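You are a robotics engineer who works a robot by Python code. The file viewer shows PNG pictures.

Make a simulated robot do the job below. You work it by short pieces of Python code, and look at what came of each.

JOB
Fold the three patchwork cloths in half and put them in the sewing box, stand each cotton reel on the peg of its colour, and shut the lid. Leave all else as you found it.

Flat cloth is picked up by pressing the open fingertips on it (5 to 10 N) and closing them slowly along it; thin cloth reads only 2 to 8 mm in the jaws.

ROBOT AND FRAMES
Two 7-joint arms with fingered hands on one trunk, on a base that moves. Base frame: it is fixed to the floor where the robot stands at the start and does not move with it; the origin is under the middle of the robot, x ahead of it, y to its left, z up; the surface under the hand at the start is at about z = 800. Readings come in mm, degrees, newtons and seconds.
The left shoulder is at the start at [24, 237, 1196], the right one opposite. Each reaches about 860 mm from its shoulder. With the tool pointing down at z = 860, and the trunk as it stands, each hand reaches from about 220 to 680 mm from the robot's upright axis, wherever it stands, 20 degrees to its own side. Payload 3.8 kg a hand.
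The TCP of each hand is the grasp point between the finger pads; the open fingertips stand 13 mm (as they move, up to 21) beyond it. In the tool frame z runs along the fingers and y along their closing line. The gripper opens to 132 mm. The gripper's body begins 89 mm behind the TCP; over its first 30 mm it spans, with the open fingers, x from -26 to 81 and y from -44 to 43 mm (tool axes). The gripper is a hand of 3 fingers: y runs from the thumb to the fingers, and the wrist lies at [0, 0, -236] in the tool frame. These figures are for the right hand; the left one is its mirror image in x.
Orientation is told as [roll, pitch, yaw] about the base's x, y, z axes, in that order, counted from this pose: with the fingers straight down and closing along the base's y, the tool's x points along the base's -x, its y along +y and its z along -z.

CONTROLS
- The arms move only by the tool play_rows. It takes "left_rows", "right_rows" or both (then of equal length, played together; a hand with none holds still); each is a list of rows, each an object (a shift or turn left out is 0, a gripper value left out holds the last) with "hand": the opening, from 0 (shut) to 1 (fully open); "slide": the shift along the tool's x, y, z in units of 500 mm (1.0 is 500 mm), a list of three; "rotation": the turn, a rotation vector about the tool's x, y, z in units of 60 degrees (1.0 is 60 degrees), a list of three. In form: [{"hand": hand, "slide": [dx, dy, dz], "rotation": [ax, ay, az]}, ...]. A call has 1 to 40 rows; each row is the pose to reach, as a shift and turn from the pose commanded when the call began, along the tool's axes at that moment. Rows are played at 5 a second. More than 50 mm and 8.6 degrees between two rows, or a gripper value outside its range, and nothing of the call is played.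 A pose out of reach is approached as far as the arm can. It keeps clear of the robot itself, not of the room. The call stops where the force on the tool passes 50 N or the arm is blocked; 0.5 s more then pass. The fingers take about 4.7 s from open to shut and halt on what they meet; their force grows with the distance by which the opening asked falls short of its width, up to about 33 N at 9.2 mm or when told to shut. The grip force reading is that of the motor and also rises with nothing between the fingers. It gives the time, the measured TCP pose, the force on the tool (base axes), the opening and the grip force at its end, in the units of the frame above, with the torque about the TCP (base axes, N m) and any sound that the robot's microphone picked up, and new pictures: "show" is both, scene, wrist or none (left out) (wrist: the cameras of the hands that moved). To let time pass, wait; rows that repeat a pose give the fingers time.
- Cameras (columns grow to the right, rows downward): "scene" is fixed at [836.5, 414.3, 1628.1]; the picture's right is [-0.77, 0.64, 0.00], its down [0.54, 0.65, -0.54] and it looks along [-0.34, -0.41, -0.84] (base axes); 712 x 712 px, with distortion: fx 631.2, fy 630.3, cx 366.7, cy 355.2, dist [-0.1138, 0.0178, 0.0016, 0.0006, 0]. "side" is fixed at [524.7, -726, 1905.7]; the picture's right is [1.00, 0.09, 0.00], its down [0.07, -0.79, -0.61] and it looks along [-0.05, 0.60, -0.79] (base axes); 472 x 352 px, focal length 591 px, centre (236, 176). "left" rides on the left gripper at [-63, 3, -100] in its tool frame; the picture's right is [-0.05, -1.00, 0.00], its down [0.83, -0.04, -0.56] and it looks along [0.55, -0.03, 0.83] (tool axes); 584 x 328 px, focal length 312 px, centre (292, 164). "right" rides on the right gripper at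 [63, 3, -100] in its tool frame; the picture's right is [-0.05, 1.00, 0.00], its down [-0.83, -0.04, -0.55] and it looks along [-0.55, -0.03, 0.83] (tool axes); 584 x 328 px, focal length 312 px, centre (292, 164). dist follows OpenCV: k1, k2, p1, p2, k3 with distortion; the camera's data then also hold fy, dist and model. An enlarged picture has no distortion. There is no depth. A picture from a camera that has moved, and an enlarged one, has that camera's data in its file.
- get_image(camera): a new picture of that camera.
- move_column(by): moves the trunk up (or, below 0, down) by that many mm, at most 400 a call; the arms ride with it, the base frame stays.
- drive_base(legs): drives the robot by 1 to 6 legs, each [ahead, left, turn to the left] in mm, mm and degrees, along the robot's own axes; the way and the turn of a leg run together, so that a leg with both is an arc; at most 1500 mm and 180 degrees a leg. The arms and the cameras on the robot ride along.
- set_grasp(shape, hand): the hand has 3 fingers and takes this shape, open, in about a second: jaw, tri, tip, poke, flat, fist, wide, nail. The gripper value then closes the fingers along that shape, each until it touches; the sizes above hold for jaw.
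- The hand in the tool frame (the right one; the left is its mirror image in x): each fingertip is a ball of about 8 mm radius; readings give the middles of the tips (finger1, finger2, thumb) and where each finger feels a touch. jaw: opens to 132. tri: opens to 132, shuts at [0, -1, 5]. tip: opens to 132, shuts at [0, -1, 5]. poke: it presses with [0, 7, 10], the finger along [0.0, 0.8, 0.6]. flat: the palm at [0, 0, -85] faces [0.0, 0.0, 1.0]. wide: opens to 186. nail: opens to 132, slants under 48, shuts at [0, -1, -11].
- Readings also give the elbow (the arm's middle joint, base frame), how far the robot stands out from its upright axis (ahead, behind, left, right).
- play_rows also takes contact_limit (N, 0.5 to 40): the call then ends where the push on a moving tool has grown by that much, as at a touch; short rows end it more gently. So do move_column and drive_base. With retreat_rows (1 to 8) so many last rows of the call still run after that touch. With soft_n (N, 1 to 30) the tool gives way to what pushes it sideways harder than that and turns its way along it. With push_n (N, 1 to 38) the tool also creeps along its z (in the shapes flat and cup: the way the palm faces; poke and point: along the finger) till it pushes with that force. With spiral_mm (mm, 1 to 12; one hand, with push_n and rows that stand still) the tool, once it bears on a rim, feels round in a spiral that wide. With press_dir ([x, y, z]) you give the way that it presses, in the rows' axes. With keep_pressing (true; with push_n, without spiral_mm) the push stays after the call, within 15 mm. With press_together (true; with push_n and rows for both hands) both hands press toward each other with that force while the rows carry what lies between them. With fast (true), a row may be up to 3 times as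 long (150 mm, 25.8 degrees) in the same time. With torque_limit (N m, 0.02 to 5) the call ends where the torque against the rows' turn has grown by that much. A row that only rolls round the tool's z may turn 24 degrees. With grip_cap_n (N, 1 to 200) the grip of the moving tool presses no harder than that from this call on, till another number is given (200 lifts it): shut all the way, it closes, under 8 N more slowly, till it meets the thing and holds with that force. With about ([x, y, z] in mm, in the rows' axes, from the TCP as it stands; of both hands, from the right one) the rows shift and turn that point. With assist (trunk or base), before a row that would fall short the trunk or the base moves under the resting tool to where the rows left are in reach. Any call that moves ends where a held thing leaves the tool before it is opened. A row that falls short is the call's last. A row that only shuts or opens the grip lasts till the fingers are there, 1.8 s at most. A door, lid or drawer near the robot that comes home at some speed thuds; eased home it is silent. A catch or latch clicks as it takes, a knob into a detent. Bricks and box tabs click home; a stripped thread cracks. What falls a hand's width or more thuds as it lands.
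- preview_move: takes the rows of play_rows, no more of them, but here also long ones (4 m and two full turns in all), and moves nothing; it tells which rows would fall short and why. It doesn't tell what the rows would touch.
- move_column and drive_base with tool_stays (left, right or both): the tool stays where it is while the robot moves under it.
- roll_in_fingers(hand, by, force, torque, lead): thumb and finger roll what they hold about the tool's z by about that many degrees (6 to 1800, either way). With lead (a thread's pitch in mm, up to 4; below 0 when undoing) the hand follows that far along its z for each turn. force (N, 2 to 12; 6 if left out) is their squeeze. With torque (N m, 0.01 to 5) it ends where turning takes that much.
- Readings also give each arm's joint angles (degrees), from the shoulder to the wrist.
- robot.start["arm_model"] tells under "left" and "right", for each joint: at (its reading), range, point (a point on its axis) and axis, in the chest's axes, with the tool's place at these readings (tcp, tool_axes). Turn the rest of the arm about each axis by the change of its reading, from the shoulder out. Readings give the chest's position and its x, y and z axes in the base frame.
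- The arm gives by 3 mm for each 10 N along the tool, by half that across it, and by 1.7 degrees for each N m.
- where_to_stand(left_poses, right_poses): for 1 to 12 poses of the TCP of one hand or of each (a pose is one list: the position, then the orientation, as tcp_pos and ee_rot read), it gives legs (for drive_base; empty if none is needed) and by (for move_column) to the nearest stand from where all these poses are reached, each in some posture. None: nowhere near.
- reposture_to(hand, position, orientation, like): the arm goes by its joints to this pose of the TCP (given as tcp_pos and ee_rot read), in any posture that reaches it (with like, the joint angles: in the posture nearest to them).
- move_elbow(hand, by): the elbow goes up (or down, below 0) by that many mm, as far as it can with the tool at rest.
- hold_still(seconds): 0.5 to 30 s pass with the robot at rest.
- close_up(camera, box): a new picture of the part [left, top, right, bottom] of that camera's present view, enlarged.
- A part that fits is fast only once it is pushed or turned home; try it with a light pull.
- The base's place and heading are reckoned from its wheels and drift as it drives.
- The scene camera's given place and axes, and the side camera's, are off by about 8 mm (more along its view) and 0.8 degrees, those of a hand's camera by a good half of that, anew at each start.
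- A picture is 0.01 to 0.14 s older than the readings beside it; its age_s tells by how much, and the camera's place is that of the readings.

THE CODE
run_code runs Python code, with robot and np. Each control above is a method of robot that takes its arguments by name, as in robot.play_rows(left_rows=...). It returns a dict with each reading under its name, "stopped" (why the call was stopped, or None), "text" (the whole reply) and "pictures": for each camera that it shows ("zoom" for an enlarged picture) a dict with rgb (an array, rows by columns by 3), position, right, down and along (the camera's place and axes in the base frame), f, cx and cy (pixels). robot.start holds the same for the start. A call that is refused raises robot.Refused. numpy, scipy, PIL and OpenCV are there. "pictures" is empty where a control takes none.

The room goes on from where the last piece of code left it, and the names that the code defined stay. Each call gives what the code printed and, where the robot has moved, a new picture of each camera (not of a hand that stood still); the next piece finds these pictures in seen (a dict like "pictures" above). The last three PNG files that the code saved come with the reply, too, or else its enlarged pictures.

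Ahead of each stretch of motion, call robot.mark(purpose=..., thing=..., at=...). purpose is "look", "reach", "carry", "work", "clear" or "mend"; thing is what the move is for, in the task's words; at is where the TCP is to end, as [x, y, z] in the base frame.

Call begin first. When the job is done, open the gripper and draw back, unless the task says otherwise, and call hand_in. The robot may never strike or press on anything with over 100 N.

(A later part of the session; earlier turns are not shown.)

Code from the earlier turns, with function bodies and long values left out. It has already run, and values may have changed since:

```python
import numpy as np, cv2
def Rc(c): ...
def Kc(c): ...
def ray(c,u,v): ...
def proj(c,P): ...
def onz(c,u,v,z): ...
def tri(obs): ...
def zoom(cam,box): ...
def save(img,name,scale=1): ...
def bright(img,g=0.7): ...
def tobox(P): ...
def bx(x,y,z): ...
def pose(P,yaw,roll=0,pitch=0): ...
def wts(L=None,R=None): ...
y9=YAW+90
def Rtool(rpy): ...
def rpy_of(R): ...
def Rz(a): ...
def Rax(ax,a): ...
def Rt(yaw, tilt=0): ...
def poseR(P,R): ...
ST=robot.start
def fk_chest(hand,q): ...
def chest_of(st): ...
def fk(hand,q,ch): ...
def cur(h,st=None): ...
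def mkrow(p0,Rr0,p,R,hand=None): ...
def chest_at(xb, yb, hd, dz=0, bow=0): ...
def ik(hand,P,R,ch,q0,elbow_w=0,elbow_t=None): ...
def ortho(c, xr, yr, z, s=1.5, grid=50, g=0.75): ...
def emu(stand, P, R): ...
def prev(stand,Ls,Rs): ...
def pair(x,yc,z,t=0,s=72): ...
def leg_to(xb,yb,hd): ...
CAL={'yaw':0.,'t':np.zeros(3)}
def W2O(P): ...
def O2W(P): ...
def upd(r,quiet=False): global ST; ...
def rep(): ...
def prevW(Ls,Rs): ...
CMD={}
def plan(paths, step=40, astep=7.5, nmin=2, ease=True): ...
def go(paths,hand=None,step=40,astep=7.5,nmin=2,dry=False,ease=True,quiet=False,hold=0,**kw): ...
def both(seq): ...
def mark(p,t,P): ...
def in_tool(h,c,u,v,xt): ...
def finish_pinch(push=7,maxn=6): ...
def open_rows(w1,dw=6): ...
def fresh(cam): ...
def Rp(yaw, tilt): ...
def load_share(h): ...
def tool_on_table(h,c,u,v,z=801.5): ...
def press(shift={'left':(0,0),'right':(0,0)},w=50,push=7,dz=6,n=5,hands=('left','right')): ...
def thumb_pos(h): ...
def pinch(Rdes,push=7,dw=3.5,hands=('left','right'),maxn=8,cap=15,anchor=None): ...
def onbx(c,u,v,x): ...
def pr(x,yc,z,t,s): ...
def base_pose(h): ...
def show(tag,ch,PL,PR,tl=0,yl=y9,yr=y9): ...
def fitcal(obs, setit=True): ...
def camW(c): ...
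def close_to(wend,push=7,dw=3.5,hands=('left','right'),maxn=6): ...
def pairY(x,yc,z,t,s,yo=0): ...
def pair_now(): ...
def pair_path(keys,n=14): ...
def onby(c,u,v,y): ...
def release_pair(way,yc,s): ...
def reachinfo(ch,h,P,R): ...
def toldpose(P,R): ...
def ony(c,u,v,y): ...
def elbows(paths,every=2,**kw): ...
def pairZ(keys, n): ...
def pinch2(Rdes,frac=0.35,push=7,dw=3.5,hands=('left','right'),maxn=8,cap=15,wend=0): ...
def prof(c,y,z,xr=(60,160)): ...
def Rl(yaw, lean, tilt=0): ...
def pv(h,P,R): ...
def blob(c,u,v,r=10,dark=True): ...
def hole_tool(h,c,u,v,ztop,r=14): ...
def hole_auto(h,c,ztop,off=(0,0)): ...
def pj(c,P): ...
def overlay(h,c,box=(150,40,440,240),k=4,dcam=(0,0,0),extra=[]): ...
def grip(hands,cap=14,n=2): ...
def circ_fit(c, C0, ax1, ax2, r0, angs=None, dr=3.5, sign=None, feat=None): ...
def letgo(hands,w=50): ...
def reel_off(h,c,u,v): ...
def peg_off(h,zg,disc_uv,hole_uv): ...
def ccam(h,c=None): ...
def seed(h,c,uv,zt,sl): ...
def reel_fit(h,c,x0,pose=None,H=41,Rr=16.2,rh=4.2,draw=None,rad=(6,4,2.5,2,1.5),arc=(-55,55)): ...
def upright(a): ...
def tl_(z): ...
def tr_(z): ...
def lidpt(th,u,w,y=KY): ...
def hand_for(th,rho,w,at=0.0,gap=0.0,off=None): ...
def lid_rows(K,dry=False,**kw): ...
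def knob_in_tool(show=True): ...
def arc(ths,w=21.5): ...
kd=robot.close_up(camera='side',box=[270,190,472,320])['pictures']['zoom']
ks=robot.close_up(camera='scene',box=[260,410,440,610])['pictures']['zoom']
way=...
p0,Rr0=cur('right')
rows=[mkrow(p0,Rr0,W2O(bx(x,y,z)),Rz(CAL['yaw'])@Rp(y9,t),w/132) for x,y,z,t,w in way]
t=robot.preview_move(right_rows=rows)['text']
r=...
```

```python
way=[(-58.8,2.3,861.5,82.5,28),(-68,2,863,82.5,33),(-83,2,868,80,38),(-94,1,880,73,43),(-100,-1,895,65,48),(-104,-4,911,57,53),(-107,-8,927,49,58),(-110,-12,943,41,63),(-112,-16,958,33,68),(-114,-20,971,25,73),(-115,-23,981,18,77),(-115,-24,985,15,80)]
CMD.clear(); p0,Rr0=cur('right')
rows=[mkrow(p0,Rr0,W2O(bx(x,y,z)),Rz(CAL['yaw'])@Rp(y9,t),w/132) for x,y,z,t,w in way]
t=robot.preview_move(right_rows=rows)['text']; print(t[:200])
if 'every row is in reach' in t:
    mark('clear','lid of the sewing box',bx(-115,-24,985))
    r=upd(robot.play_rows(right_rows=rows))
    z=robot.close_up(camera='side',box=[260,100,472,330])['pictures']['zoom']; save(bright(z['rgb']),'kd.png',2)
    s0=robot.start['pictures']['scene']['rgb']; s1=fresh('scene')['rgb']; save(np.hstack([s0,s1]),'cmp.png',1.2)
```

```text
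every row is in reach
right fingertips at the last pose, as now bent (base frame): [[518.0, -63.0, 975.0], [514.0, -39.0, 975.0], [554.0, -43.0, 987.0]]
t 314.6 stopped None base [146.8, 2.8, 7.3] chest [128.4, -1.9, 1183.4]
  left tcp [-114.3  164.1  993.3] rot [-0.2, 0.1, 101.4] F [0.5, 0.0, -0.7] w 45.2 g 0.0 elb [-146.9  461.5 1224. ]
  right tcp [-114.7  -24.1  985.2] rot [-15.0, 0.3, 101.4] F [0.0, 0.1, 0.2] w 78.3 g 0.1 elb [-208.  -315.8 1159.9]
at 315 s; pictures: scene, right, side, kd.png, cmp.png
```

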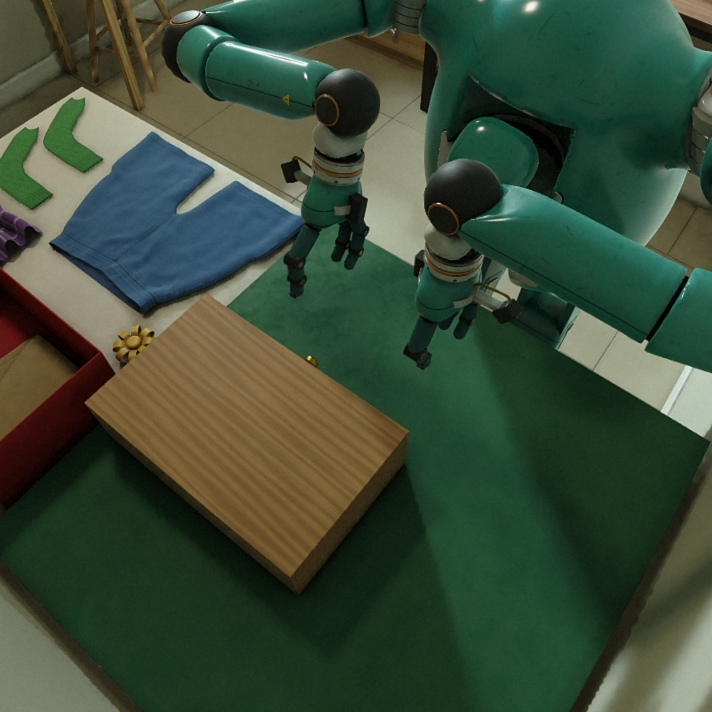

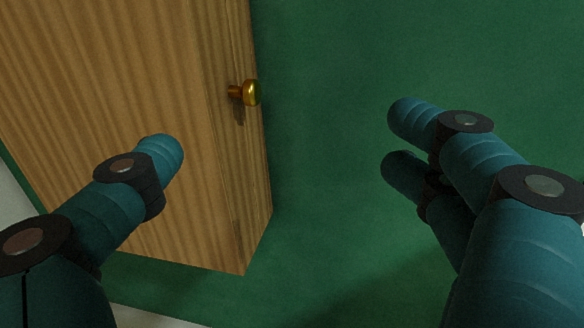

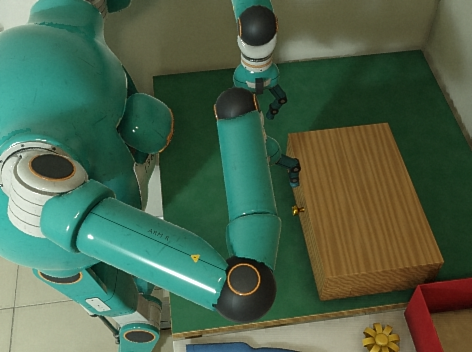

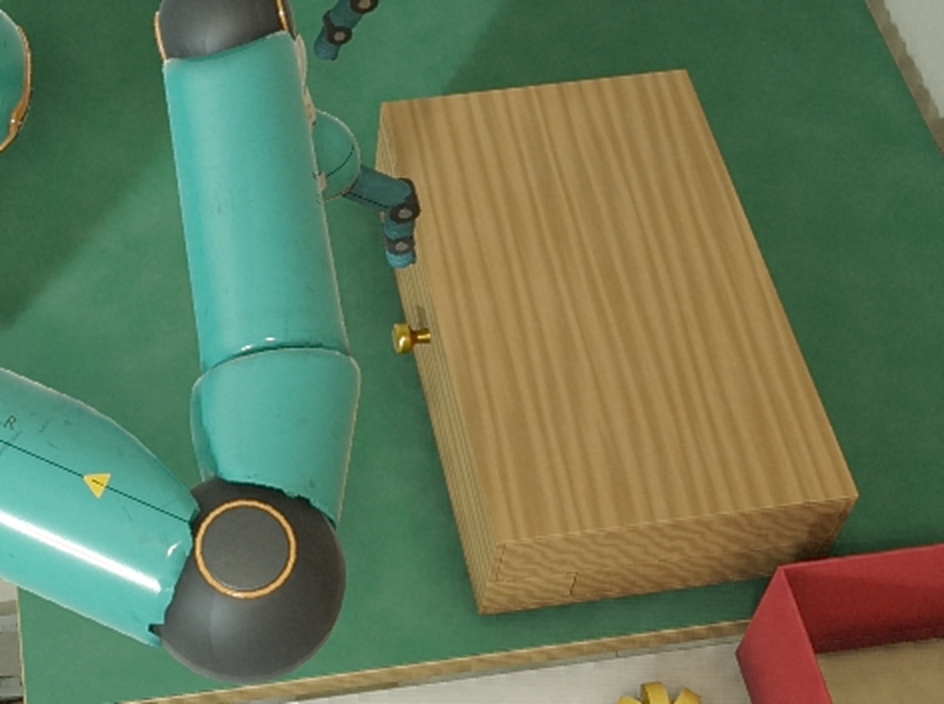

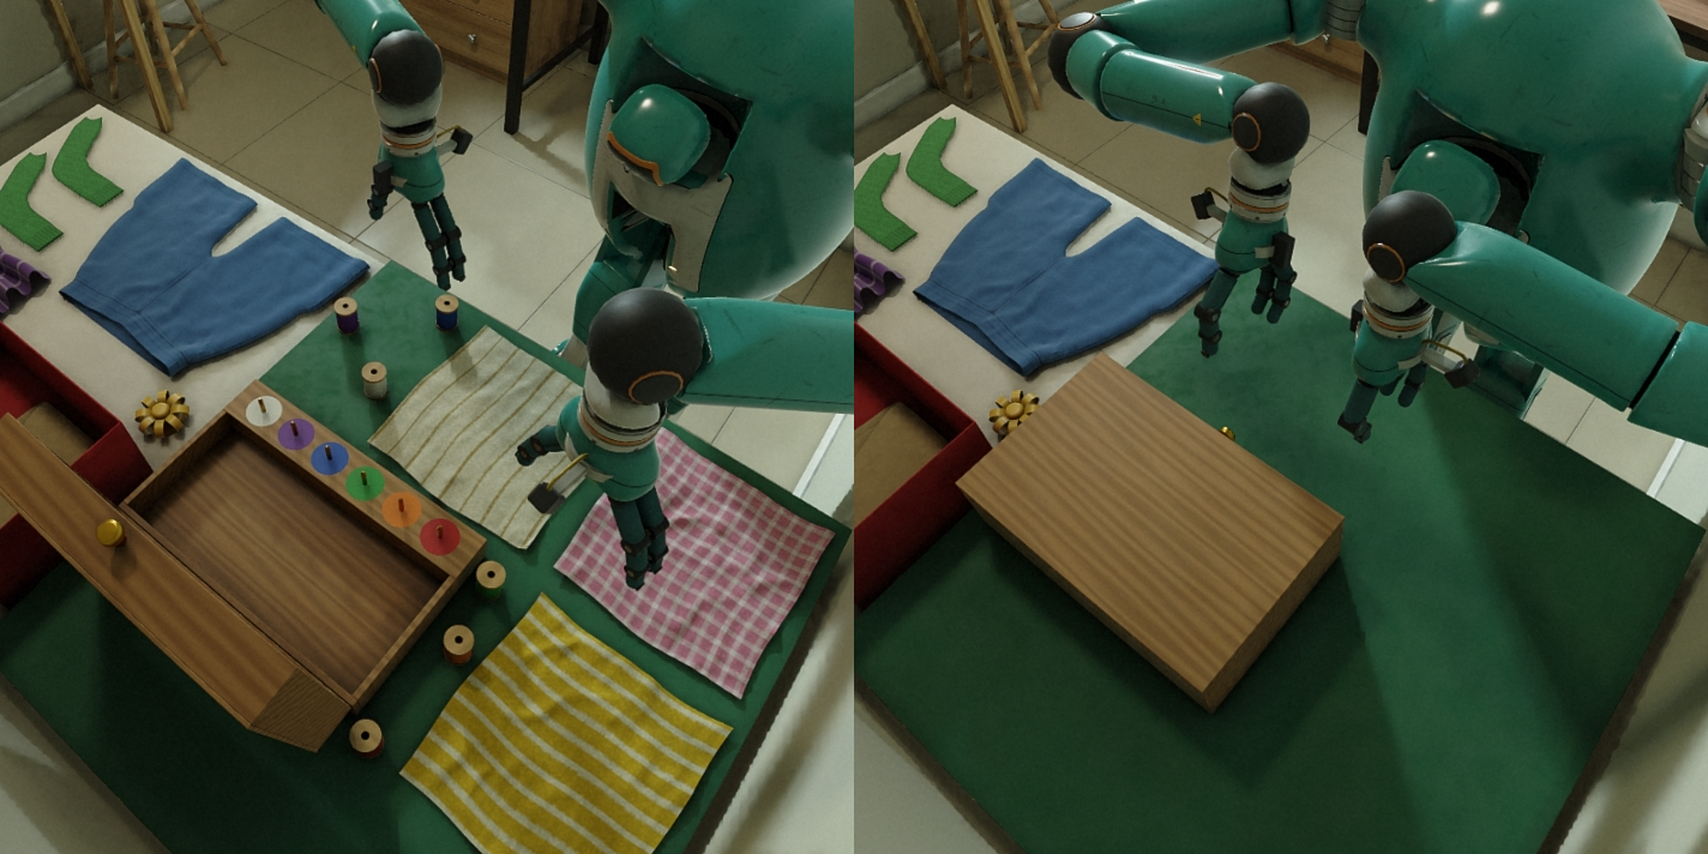

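Request:
hand_in()

```text
Handed in.
```

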